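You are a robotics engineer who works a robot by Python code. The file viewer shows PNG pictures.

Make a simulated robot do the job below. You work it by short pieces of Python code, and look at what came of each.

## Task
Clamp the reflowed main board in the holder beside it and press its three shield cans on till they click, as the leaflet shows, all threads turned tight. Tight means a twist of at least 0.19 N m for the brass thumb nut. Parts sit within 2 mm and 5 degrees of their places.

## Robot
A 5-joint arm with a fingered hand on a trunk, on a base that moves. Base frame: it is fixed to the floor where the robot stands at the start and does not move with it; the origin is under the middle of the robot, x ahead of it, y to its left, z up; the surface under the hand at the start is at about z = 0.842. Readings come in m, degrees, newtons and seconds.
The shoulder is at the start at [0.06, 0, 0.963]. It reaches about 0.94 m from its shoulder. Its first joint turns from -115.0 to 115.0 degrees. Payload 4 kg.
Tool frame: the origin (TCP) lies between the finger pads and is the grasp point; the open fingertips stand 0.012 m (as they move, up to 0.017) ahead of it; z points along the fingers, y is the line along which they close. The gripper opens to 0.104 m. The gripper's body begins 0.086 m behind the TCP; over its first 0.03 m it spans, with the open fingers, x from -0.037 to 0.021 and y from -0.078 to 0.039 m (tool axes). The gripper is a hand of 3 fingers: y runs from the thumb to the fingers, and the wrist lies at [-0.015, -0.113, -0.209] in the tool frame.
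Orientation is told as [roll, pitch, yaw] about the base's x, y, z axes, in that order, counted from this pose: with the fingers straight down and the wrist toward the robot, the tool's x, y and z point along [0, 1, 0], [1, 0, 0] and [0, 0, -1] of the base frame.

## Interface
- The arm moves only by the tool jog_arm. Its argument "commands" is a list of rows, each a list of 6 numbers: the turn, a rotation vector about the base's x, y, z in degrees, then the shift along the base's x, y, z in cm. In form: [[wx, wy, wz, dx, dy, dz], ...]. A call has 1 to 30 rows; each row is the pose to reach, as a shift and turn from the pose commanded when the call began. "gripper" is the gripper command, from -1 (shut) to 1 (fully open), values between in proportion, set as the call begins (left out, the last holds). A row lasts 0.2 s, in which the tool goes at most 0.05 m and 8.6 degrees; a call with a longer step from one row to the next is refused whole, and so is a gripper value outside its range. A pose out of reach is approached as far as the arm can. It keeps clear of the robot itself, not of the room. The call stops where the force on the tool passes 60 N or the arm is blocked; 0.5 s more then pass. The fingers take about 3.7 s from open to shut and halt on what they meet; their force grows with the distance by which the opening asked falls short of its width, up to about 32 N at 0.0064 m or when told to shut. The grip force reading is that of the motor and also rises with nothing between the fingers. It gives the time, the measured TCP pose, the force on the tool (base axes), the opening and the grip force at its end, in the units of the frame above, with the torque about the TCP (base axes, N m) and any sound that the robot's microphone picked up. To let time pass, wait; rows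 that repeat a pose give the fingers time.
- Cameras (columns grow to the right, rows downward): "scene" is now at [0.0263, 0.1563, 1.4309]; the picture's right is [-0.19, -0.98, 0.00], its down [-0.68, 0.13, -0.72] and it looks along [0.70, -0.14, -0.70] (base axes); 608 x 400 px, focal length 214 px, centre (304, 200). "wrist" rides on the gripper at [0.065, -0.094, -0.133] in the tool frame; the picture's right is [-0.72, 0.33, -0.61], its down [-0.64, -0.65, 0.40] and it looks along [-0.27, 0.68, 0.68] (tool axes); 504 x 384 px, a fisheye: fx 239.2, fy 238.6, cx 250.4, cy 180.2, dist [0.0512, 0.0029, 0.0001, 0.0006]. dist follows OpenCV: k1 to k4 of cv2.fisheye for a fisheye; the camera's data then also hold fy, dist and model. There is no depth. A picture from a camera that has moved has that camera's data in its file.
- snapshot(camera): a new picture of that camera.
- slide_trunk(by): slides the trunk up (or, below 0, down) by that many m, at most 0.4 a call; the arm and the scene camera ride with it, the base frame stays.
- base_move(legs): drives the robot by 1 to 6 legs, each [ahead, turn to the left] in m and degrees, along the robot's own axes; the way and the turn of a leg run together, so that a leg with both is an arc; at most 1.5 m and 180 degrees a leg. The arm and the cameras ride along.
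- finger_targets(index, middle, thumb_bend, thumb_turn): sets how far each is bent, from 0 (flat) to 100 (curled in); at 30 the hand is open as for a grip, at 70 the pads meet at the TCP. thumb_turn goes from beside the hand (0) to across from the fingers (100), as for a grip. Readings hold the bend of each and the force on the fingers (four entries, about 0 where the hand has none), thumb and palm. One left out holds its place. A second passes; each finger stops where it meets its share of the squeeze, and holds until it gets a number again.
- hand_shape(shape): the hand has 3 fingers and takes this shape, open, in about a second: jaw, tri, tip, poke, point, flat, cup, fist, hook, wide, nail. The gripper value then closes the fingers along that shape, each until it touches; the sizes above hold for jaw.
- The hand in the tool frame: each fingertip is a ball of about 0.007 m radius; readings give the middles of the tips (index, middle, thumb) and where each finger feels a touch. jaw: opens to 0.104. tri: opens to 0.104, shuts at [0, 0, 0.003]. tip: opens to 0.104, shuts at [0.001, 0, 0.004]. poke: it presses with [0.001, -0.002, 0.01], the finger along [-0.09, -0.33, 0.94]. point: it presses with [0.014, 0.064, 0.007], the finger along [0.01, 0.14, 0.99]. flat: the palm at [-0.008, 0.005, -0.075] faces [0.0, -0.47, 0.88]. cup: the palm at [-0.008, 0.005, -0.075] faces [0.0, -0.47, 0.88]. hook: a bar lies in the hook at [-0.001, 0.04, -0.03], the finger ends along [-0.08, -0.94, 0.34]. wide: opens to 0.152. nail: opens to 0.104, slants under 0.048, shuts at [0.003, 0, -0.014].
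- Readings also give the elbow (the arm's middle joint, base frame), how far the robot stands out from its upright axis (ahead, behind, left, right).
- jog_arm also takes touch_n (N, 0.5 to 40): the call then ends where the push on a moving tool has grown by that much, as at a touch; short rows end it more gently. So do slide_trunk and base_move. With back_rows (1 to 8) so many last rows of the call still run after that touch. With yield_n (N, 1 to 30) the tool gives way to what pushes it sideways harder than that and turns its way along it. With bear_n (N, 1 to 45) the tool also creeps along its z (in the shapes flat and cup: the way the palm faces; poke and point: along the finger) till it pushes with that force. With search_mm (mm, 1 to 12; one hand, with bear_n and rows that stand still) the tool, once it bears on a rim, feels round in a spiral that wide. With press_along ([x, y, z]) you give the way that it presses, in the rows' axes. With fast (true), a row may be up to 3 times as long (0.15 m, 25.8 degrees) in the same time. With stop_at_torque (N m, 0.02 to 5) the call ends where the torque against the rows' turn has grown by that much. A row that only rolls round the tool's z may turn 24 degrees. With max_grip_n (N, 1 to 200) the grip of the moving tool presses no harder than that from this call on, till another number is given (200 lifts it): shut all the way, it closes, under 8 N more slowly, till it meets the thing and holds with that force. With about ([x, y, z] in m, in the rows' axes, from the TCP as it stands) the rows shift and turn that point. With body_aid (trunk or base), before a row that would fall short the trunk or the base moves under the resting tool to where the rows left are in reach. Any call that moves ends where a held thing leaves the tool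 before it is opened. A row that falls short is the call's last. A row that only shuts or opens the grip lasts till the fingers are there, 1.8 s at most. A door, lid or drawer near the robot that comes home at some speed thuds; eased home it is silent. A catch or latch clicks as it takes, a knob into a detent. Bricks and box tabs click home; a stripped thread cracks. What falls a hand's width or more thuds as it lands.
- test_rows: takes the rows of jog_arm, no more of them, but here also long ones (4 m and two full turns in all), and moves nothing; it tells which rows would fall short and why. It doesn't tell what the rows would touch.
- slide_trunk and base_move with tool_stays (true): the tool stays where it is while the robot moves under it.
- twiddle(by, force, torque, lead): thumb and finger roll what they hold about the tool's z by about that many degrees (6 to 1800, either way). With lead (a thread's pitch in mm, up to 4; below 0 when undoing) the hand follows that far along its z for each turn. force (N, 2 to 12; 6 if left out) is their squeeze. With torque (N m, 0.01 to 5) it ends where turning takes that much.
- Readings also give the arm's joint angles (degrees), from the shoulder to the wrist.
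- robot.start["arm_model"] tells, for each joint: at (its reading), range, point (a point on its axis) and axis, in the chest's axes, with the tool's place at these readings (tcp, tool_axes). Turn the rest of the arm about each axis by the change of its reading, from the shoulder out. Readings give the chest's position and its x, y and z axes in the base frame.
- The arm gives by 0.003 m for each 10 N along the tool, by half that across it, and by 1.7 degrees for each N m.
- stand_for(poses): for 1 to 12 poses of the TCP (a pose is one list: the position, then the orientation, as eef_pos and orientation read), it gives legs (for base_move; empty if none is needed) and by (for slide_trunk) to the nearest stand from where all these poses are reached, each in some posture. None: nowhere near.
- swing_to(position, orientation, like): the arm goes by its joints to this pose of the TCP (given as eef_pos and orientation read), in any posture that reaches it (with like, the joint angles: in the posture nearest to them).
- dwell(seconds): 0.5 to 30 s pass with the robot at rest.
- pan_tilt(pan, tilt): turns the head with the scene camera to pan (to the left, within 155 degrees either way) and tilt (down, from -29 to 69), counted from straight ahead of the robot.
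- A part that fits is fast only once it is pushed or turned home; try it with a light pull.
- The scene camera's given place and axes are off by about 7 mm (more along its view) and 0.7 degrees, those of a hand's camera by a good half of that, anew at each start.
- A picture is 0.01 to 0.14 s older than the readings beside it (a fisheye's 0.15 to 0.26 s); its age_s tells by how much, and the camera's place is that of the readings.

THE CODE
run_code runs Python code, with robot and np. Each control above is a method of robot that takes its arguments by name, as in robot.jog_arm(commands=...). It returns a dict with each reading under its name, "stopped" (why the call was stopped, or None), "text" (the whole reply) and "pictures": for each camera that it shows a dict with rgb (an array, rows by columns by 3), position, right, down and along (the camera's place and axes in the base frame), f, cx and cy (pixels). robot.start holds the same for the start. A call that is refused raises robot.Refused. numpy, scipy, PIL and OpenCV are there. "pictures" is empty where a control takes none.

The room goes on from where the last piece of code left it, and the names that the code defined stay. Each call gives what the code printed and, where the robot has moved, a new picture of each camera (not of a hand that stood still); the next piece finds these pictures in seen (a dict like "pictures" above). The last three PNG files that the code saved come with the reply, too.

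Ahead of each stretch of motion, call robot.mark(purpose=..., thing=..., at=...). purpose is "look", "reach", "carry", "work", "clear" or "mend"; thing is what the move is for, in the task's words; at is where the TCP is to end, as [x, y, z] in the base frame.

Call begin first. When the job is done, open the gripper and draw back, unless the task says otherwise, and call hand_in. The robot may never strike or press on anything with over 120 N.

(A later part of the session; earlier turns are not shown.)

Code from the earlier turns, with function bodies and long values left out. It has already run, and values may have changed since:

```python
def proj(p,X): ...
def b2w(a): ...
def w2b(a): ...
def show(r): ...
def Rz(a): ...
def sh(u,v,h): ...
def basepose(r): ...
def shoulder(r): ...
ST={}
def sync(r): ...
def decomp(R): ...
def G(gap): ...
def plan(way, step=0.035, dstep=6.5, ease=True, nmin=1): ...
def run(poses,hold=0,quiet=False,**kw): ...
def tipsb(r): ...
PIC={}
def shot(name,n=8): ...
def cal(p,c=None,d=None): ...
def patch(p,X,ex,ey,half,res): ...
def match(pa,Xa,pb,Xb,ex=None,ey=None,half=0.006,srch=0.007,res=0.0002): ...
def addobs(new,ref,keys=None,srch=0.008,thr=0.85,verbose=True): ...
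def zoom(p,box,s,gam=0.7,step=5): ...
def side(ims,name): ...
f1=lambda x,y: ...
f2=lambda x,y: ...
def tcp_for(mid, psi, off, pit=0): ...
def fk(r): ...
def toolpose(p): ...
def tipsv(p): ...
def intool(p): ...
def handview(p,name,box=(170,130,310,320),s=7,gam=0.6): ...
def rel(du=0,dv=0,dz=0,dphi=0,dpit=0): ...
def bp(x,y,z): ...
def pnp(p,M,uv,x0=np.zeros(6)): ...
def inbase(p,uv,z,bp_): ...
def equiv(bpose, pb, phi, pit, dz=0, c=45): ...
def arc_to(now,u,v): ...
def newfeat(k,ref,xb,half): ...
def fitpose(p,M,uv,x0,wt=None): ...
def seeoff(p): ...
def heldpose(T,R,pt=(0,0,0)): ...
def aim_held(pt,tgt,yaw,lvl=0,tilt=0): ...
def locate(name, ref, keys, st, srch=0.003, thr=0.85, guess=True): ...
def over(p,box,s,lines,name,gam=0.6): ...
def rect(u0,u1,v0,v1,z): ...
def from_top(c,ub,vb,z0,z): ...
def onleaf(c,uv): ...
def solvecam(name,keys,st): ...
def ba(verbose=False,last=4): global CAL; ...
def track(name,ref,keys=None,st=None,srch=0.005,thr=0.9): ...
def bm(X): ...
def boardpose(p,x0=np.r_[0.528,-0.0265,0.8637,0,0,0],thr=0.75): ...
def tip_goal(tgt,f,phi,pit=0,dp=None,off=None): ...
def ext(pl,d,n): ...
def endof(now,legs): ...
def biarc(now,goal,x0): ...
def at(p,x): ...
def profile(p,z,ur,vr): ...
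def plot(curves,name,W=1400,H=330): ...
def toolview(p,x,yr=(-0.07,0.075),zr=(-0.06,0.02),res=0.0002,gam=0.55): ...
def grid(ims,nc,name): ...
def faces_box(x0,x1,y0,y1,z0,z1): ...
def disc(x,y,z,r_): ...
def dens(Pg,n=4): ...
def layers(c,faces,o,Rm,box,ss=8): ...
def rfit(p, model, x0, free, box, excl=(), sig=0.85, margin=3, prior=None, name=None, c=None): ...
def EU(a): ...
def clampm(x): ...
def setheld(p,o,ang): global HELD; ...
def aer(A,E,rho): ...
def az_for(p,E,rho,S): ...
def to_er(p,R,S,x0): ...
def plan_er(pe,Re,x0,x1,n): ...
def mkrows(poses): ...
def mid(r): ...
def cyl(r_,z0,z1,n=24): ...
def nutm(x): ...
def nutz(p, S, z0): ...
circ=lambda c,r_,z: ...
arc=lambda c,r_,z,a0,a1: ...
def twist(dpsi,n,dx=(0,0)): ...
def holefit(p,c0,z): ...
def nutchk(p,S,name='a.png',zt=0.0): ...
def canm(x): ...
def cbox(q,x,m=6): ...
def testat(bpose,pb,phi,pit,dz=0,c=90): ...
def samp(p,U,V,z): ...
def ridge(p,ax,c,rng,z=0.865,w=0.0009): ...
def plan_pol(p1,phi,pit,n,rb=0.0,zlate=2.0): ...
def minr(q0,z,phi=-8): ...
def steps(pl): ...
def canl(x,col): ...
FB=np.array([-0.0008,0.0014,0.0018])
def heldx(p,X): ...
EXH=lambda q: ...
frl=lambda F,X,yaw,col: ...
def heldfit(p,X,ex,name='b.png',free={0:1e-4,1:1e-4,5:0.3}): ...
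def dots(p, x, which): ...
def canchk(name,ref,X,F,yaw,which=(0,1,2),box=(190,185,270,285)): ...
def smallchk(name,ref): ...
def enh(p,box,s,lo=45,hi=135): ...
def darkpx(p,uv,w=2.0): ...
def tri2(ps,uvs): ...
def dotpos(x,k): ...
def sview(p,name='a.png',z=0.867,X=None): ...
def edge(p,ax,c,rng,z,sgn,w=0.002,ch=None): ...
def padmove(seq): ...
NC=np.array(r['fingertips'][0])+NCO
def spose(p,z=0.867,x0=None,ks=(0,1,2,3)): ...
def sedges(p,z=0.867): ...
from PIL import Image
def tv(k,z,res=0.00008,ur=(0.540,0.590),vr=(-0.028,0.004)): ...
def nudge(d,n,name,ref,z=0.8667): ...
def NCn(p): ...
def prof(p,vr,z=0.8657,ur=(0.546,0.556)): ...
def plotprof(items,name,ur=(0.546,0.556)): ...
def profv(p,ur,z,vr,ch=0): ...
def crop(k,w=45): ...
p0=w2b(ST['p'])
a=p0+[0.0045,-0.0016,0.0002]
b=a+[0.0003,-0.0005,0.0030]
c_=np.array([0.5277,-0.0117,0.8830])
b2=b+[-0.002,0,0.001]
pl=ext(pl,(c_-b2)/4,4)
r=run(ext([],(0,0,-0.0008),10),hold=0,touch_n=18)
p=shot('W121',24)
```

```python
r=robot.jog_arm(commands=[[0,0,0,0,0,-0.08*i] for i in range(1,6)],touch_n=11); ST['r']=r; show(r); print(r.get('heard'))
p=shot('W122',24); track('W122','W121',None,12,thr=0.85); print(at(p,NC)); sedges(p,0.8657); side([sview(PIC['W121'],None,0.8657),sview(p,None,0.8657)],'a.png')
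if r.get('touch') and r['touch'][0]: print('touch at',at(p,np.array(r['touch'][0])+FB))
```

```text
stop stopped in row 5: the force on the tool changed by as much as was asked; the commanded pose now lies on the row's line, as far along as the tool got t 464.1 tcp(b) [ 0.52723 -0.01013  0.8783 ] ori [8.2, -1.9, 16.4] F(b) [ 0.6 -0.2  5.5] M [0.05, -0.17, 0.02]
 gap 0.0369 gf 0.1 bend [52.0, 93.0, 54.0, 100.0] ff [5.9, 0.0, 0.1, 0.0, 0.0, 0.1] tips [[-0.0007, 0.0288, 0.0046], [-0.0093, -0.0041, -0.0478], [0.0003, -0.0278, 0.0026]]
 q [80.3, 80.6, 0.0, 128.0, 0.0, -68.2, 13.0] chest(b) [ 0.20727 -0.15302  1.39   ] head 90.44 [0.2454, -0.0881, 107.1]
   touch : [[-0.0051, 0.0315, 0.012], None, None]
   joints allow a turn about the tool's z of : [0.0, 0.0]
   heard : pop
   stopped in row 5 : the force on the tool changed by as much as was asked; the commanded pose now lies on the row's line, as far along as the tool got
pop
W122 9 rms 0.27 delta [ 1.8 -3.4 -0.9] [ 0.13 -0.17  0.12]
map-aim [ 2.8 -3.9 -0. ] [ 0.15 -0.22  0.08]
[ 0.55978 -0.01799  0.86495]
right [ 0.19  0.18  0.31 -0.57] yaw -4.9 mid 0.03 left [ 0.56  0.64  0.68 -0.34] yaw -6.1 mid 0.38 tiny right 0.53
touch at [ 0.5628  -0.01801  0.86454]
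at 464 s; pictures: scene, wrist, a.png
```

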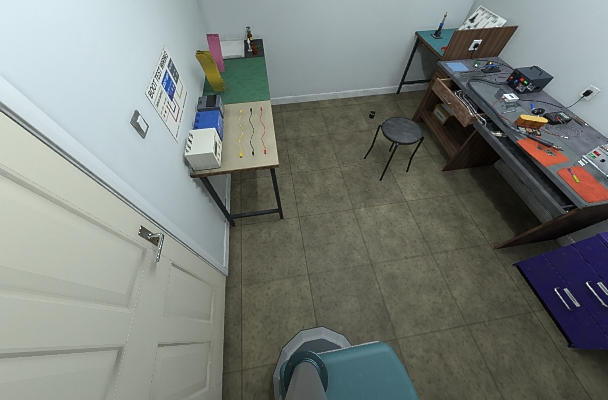

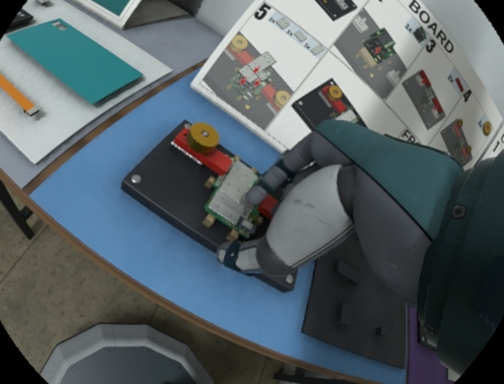

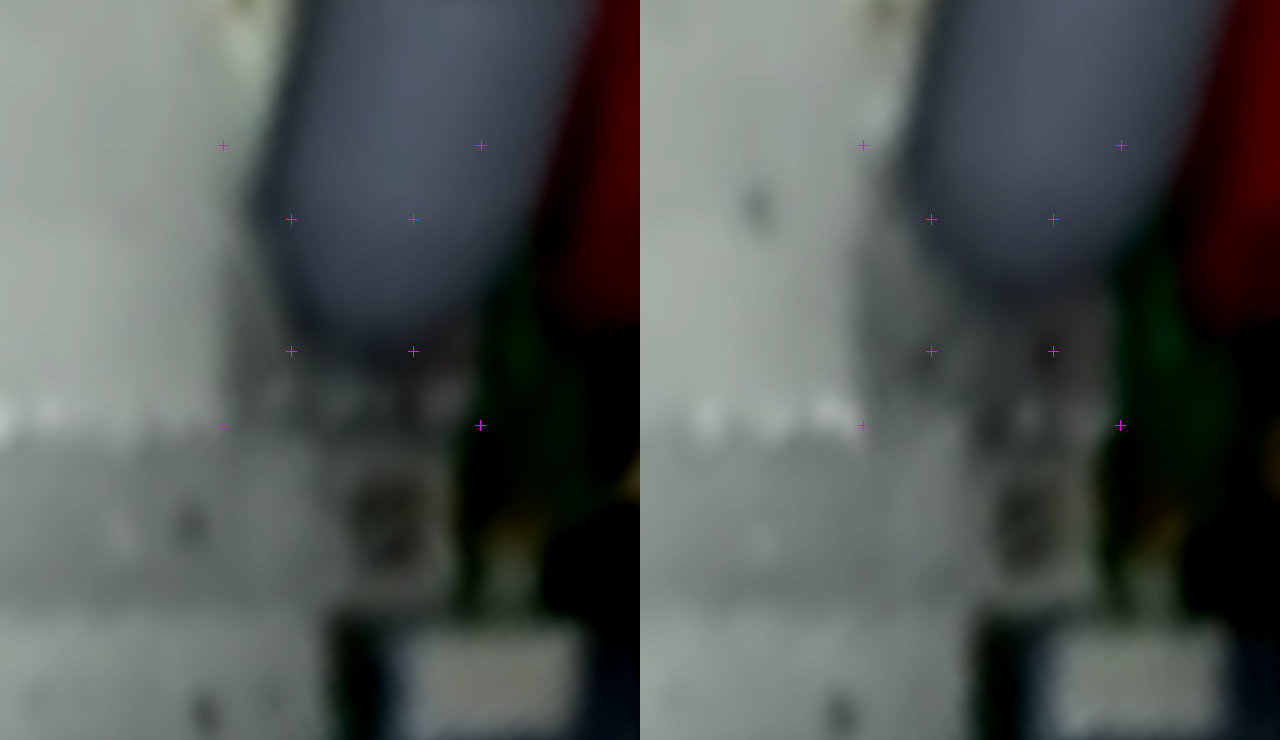

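```python
robot.mark(purpose='clear',thing='small shield can',at=list(map(float,b2w([0.5274,-0.0115,0.891]))))
r=robot.jog_arm(commands=[[0,0,0,0,0,z] for z in (0.25,0.6,1.0,1.35,1.5)]); ST['r']=r; sync(r); show(r); print(r.get('heard'))
p=shot('W123',32); track('W123','W122',None,12,thr=0.85); print(at(p,NC)); sedges(p,0.8657); spose(p,0.8657); sview(p,'a.png',0.8657)
side([tv(k,0.8657,0.00008,(0.525,0.597),(-0.025,0.018)) for k in ('W113','W123')],'b.png')
```

```text
stop None t 465.4 tcp(b) [ 0.52682 -0.01147  0.891  ] ori [8.0, -0.8, 16.6] F(b) [ 0.3 -0.7 -0.9] M [-0.01, 0.01, -0.02]
 gap 0.041 gf 0.1 bend [54.0, 93.0, 54.0, 100.0] ff [0.0, 0.0, 0.0, 0.0, 0.1, 0.0] tips [[0.0006, 0.0268, 0.0039], [-0.0093, -0.0041, -0.0478], [0.0003, -0.0278, 0.0026]]
 q [80.2, 77.8, 0.0, 130.1, 0.0, -66.5, 12.9] chest(b) [ 0.20717 -0.15163  1.3912 ] head 90.44 [0.2454, -0.0881, 107.1]
   joints allow a turn about the tool's z of : [0.0, 0.0]
   heard : snap, snap
snap, snap
W123 9 rms 0.19 delta [ 2.1 -2.6 -2.2] [-0.01  0.06  0.2 ]
map-aim [ 0.7 -2.3 -1.6] [ 0.12 -0.04  0.2 ]
[ 0.55764 -0.0176   0.87586]
right [0.17 0.18 0.15 0.16] yaw -0.1 mid 0.16 left [-0.13  0.16  0.14 -0.01] yaw 0.8 mid 0.04 tiny right 0.44
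small [0.28 0.46] yaw 0.5 res [0.64 0.39 0.32 0.22] ref [-0.11  0.25]
at 465 s; pictures: scene, wrist, a.png, b.png
```

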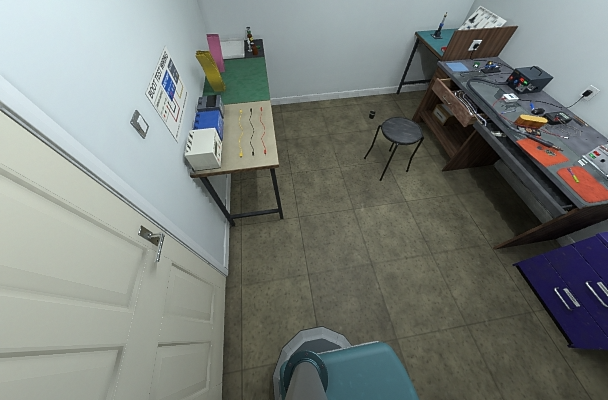

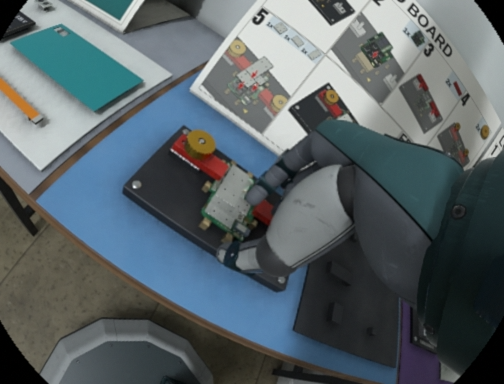

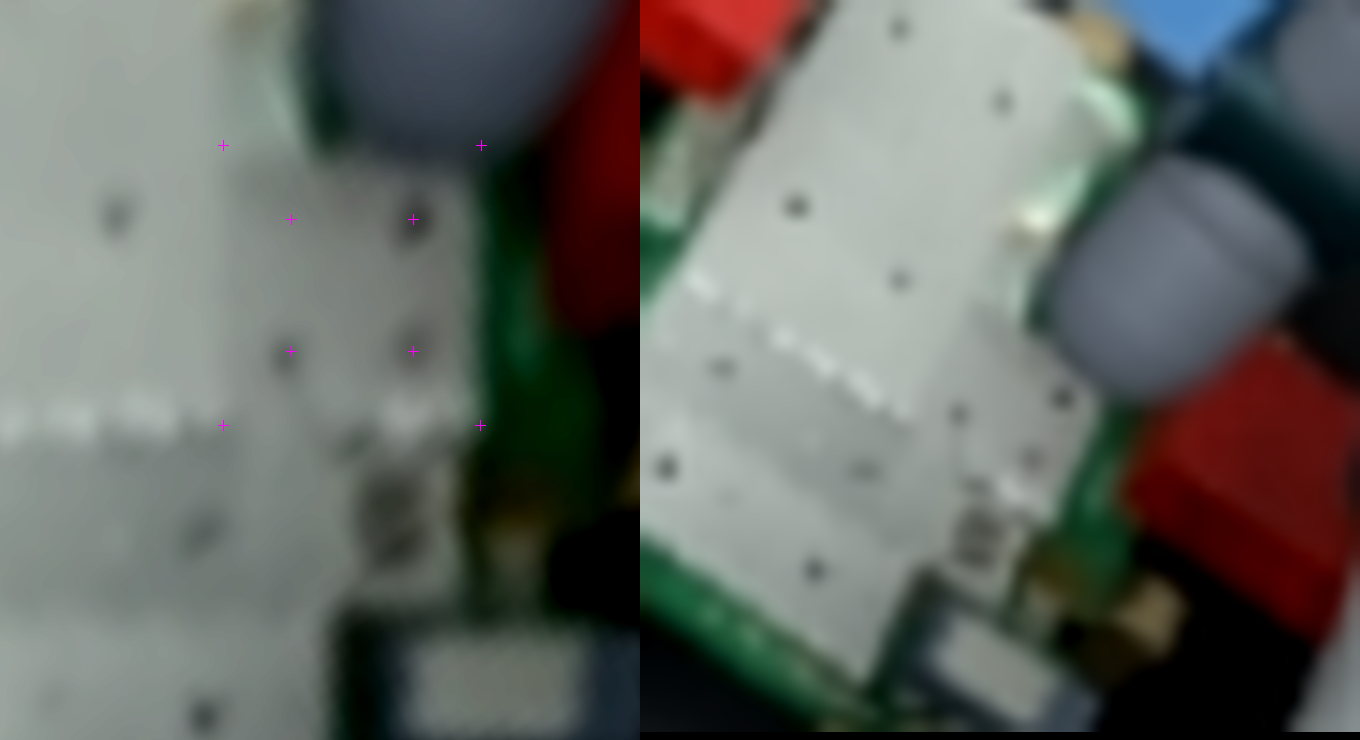

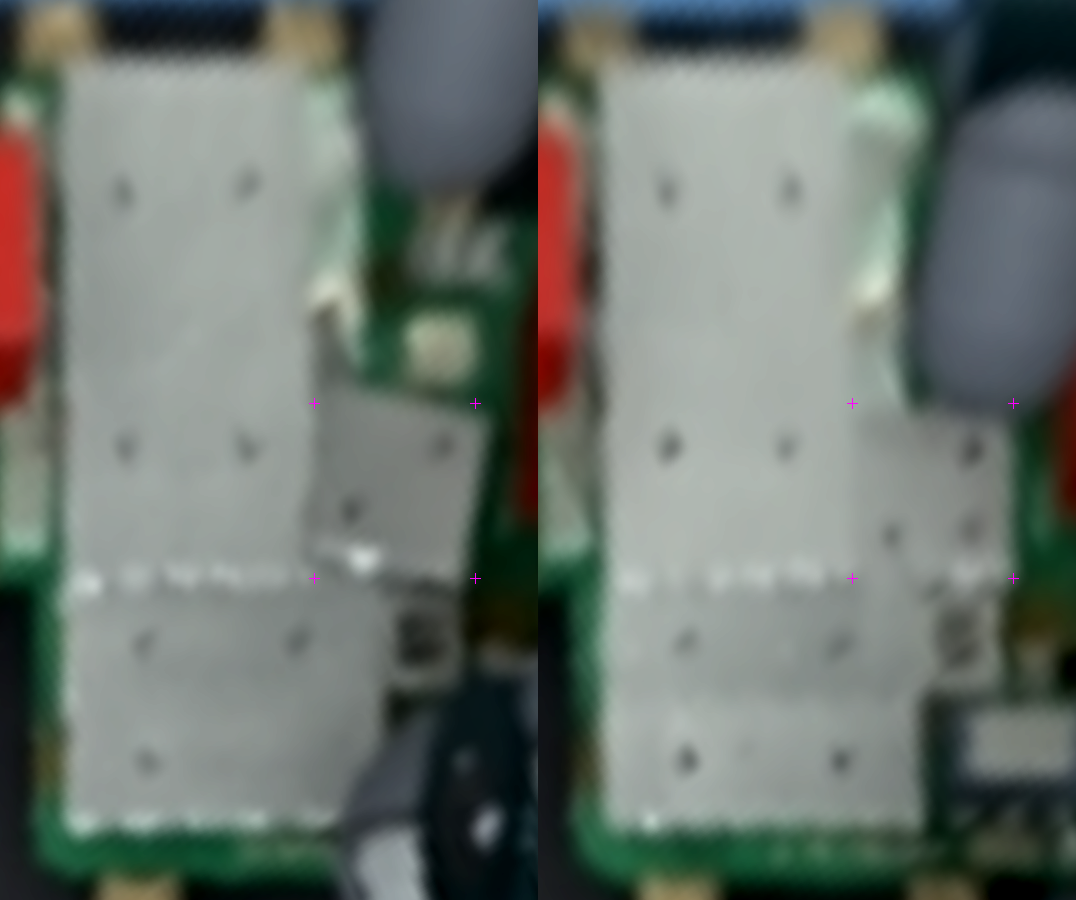

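```python
def alledges(p,z=0.8657):
    return dict(Lfar=[edge(p,'u',0.5924,r_,z,-1) for r_ in ((-0.002,0.003),(0.003,0.008))],
      Lnear=[edge(p,'u',0.5504,r_,z,1,w=0.0015) for r_ in ((-0.005,0.002),(0.003,0.010))],
      Lleft=[edge(p,'v',0.0126,r_,z,-1,ch=2) for r_ in ((0.553,0.562),(0.568,0.584))],
      Mnear=[edge(p,'u',0.5310,r_,z,1,ch=2,w=0.0015) for r_ in ((-0.011,-0.002),(0.002,0.010))],
      Mleft=edge(p,'v',0.0126,(0.533,0.548),z,-1,ch=2),Mright=edge(p,'v',-0.013,(0.533,0.540),z,1,ch=2),
      pcbnear=edge(p,'u',0.5275,(0.000,0.003),0.8637,1,ch=1),tinyr=edge(p,'v',-0.0196,(0.544,0.549),0.865,1,ch=2),tinyn=edge(p,'u',0.5425,(-0.018,-0.0145),0.865,1,ch=2))
for k in ('W91','W100','W107','W112','W115','W118','W119','W120','W121','W122','W123'):
    print(k,alledges(PIC[k]))
print('unpressed:'); 
for k in ('W78','W80','W89'): print(k,alledges(PIC[k]))
plotprof([(k+' small',*prof(PIC[k],(-0.018,-0.0085))) for k in ('W118','W119','W121','W122','W123')]+[(k+' large',*prof(PIC[k],(-0.005,0.008))) for k in ('W119','W122','W123')],'b.png')
print(PIC['W122']['r']['text'][-400:]); print(PIC['W123']['r']['text'][-300:])
```

```text
W91 {'Lfar': [0.4, 0.38], 'Lnear': [0.33, 0.09], 'Lleft': [-0.15, 0.24], 'Mnear': [0.16, -0.18], 'Mleft': 0.3, 'Mright': 0.2, 'pcbnear': 0.68, 'tinyr': -0.8, 'tinyn': 0.4}
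W100 {'Lfar': [0.13, 0.25], 'Lnear': [-0.21, -0.18], 'Lleft': [-0.01, 0.23], 'Mnear': [0.06, -0.32], 'Mleft': 0.2, 'Mright': 0.14, 'pcbnear': 0.52, 'tinyr': 0.34, 'tinyn': -0.25}
W107 {'Lfar': [0.17, 0.12], 'Lnear': [-0.13, -0.04], 'Lleft': [0.04, 0.2], 'Mnear': [0.0, -0.4], 'Mleft': 0.45, 'Mright': 0.38, 'pcbnear': 0.36, 'tinyr': 0.31, 'tinyn': -0.36}
W112 {'Lfar': [0.26, 0.18], 'Lnear': [-0.11, -0.25], 'Lleft': [0.1, 0.23], 'Mnear': [0.01, -0.36], 'Mleft': 0.37, 'Mright': 0.48, 'pcbnear': 0.35, 'tinyr': 0.4, 'tinyn': -0.25}
W115 {'Lfar': [0.1, 0.08], 'Lnear': [-0.33, -0.23], 'Lleft': [0.18, 0.38], 'Mnear': [-0.12, -0.46], 'Mleft': 0.61, 'Mright': 0.4, 'pcbnear': 0.05, 'tinyr': 0.49, 'tinyn': -0.4}
W118 {'Lfar': [0.1, 0.08], 'Lnear': [-0.11, -0.12], 'Lleft': [0.13, 0.41], 'Mnear': [-0.11, -0.53], 'Mleft': 0.46, 'Mright': 0.48, 'pcbnear': 0.23, 'tinyr': 0.58, 'tinyn': -0.24}
W119 {'Lfar': [0.08, 0.17], 'Lnear': [0.23, -0.0], 'Lleft': [0.1, 0.39], 'Mnear': [-0.1, -0.33], 'Mleft': 0.38, 'Mright': 0.44, 'pcbnear': 0.08, 'tinyr': 0.56, 'tinyn': -0.18}
W120 {'Lfar': [0.02, 0.12], 'Lnear': [-0.05, 0.1], 'Lleft': [0.11, 0.28], 'Mnear': [0.05, -0.4], 'Mleft': 0.28, 'Mright': 0.52, 'pcbnear': -0.04, 'tinyr': 0.64, 'tinyn': -0.33}
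W121 {'Lfar': [-0.04, -0.05], 'Lnear': [-0.07, -0.12], 'Lleft': [0.12, 0.28], 'Mnear': [-0.07, -0.39], 'Mleft': 0.23, 'Mright': 0.52, 'pcbnear': 0.09, 'tinyr': 0.61, 'tinyn': -0.18}
W122 {'Lfar': [0.01, 0.09], 'Lnear': [0.03, 0.33], 'Lleft': [0.04, 0.34], 'Mnear': [-0.18, -0.44], 'Mleft': 0.57, 'Mright': 0.48, 'pcbnear': 0.23, 'tinyr': 0.53, 'tinyn': -0.3}
W123 {'Lfar': [0.14, 0.11], 'Lnear': [-0.06, -0.38], 'Lleft': [0.02, 0.25], 'Mnear': [-0.06, -0.35], 'Mleft': 0.4, 'Mright': 0.44, 'pcbnear': 0.31, 'tinyr': 0.44, 'tinyn': -0.24}
unpressed:
W78 {'Lfar': [0.49, 0.68], 'Lnear': [-1.05, 0.24], 'Lleft': [-0.58, -0.14], 'Mnear': [0.37, 0.13], 'Mleft': -0.24, 'Mright': 0.54, 'pcbnear': 0.73, 'tinyr': 0.18, 'tinyn': -0.12}
W80 {'Lfar': [0.27, 0.23], 'Lnear': [0.23, 0.29], 'Lleft': [-0.23, 0.04], 'Mnear': [0.44, 0.21], 'Mleft': -0.3, 'Mright': 0.57, 'pcbnear': 0.66, 'tinyr': 0.33, 'tinyn': -0.09}
code179:4: RuntimeWarning: invalid value encountered in scalar divide
  s=cv2.remap(im,uv[...,0],uv[...,1],cv2.INTER_LANCZOS4).mean(0); d=np.gradient(cv2.GaussianBlur(s[None],(0,0),6)[0])*sgn; d=np.clip(d-0.5*d.max(),0,None); return round(float((a_*d).sum()/d.sum()-c)*1e3,2)
W89 {'Lfar': [0.49, 0.43], 'Lnear': [0.51, 0.6], 'Lleft': [0.21, 0.23], 'Mnear': [nan, 0.21], 'Mleft': -0.05, 'Mright': -1.19, 'pcbnear': 0.86, 'tinyr': -1.72, 'tinyn': nan}
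, y, heading: [0.2454, -0.0881, 107.1]
stands out: [0.286, 0.286, 0.326, 0.41]
chest position: [0.2425, -0.087, 1.39]
chest axes: [[-0.2948, 0.9556, 0.0001], [-0.9556, -0.2948, -0.0007], [-0.0006, -0.0003, 1.0]]
head pan, tilt: [79.9, 57.9]
heard: pop
stopped in row 5: the force on the tool changed by as much as was asked; the commanded pose now lies on the row's line, as far along as the tool got

trunk travel left (down, up): [-0.904, 0.086]
robot x, y, heading: [0.2454, -0.0881, 107.1]
stands out: [0.286, 0.286, 0.326, 0.409]
chest position: [0.242, -0.0857, 1.3912]
chest axes: [[-0.2948, 0.9556, 0.0], [-0.9556, -0.2948, 0.0], [0.0, 0.0, 1.0]]
head pan, tilt: [79.9, 57.9]
heard: snap, snap
at 465 s; pictures: b.png
```

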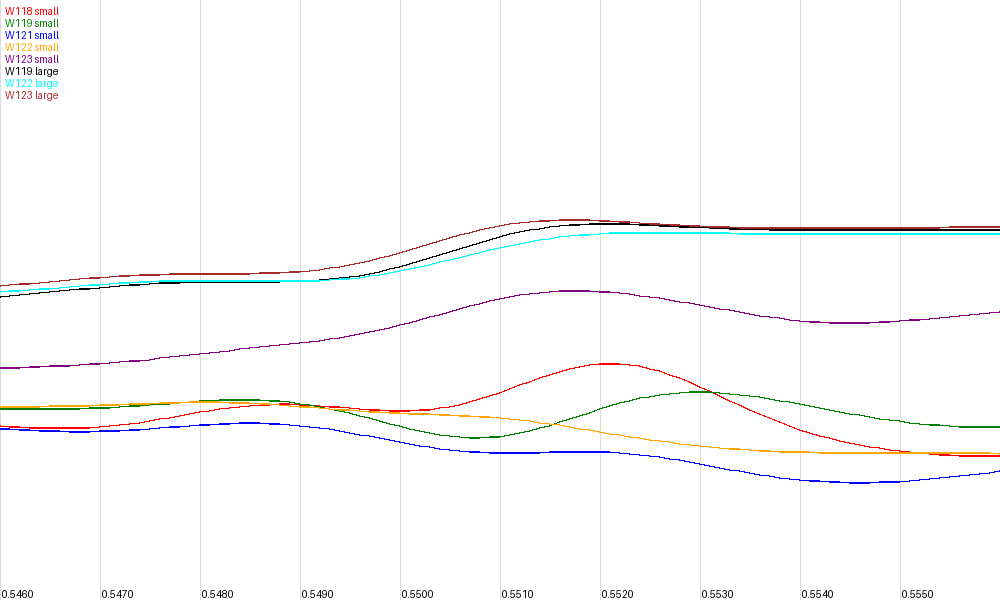

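```python
pl=plan([rel(0,0,0.03),rel(0.0,0.0,0.13)],step=0.03)
print(robot.test_rows(commands=mkrows(pl))['text'])
robot.mark(purpose='clear',thing='main board with its shield cans',at=list(map(float,pl[-1][0])))
r=run(pl,hold=0,gripper=1); print(r.get('heard'))
p=shot('W124',24)
Image.fromarray(np.clip(p['rgbf']*1.25,0,255).astype(np.uint8)).resize((1260,960),Image.LANCZOS).save('a.png')
p['st']=12; p['delta']=PIC['W123']['delta'].copy()
c_=proj(cal(p),b2w([0.56,-0.003,0.866])).astype(int); print(c_); enh(p,(max(0,c_[0]-80),max(0,c_[1]-65),c_[0]+80,min(384,c_[1]+65)),8,5,170).save('b.png')
```

```text
would fall short: row 6, 7 (row 6: joint 3 at its end (1 is at the shoulder); short by 0.003 m and 0.0 degrees; the last pose is in reach with the trunk moved by 0.05 m; with body_aid the robot looks for a place from which the rows are in reach)
fingertips at the last pose, as now bent (base frame): [[0.533, 0.149, 1.018], [0.507, 0.124, 1.066], [0.48, 0.133, 1.018]]
(synced)
stop None t 466.9 tcp(b) [ 0.52724 -0.0094   1.0133 ] ori [8.1, -0.8, 16.7] F(b) [1.2 0.3 0.9] M [-0.01, 0.02, 0.02]
 gap 0.0948 gf 0.0 bend [31.0, 93.0, 34.0, 98.0] ff [0.0, 0.0, 0.0, 0.0, 0.0, 0.0] tips [[0.0005, 0.0564, 0.0031], [-0.0093, -0.0041, -0.0478], [-0.0005, -0.0589, 0.0017]]
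 q [80.1, 53.3, 0.0, 146.9, 0.0, -58.6, 13.0] chest(b) [ 0.2071 -0.1515  1.3912] head 90.44 [0.2454, -0.0881, 107.1]
   out of reach, approached as far as the arm can : row 7 (row 7: joint 3 at its end (1 is at the shoulder); short by 0.008 m and 0.0 degrees)
   joints allow a turn about the tool's z of : [0.0, 0.0]
 aim [ 0.52682 -0.01147  1.021  ] [-0.14 -8.    0.8 ] is [-0.  -8.1  0.8]
None
[190 240]
at 470 s; pictures: scene, wrist, a.png, b.png
```

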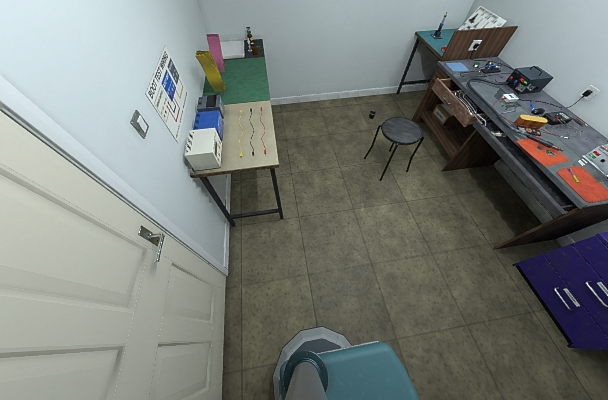

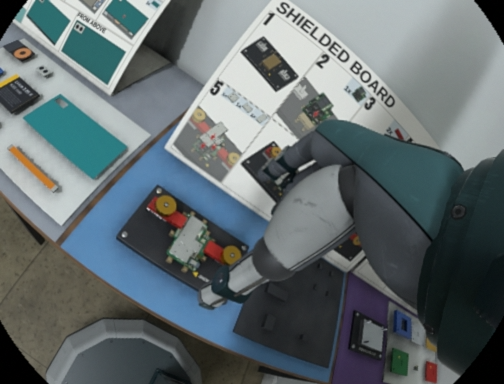

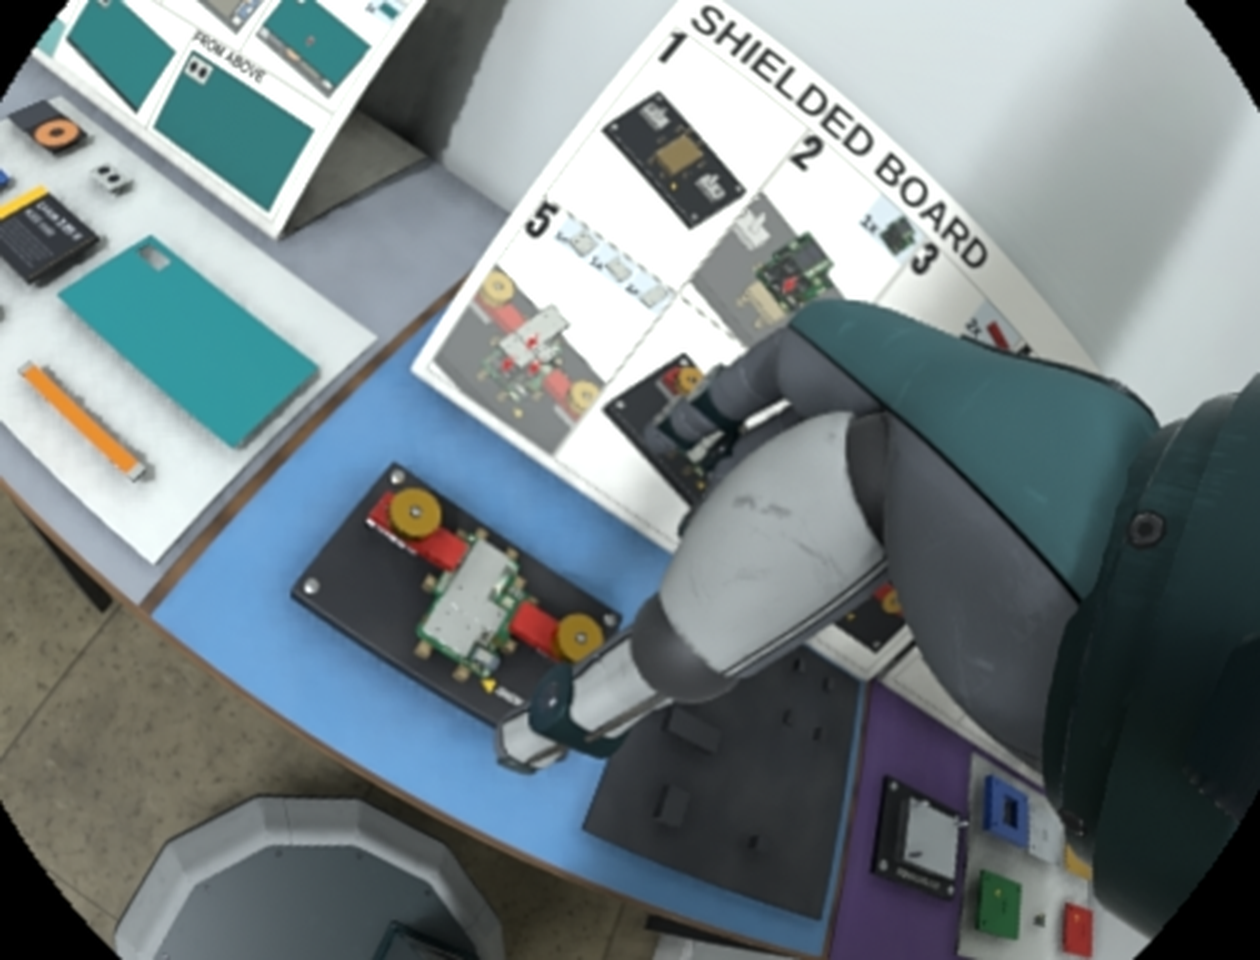

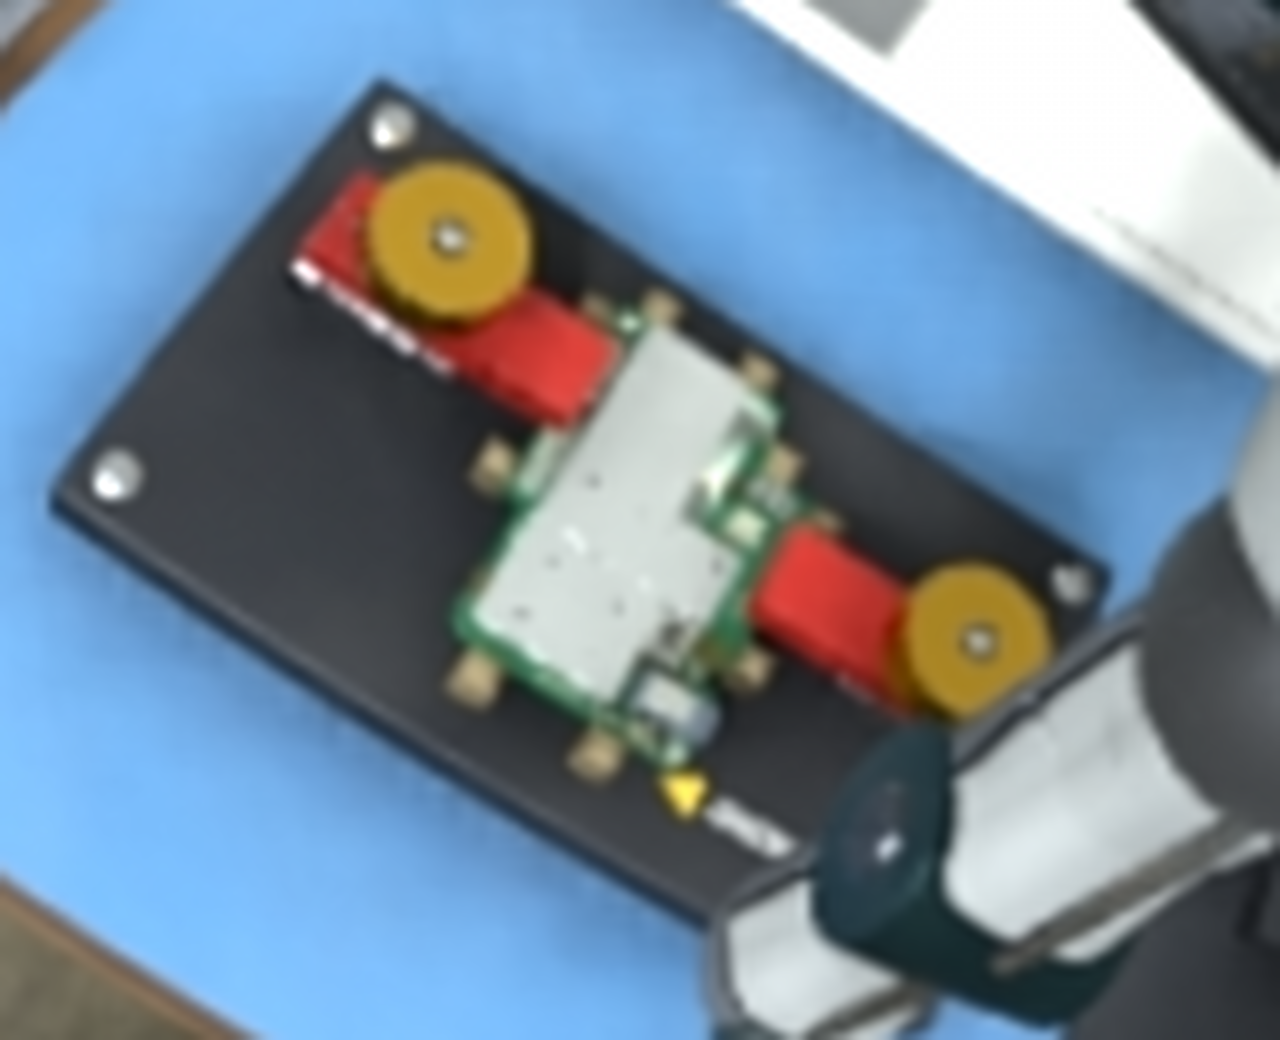

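Request:
hand_in()

```text
Handed in.
```

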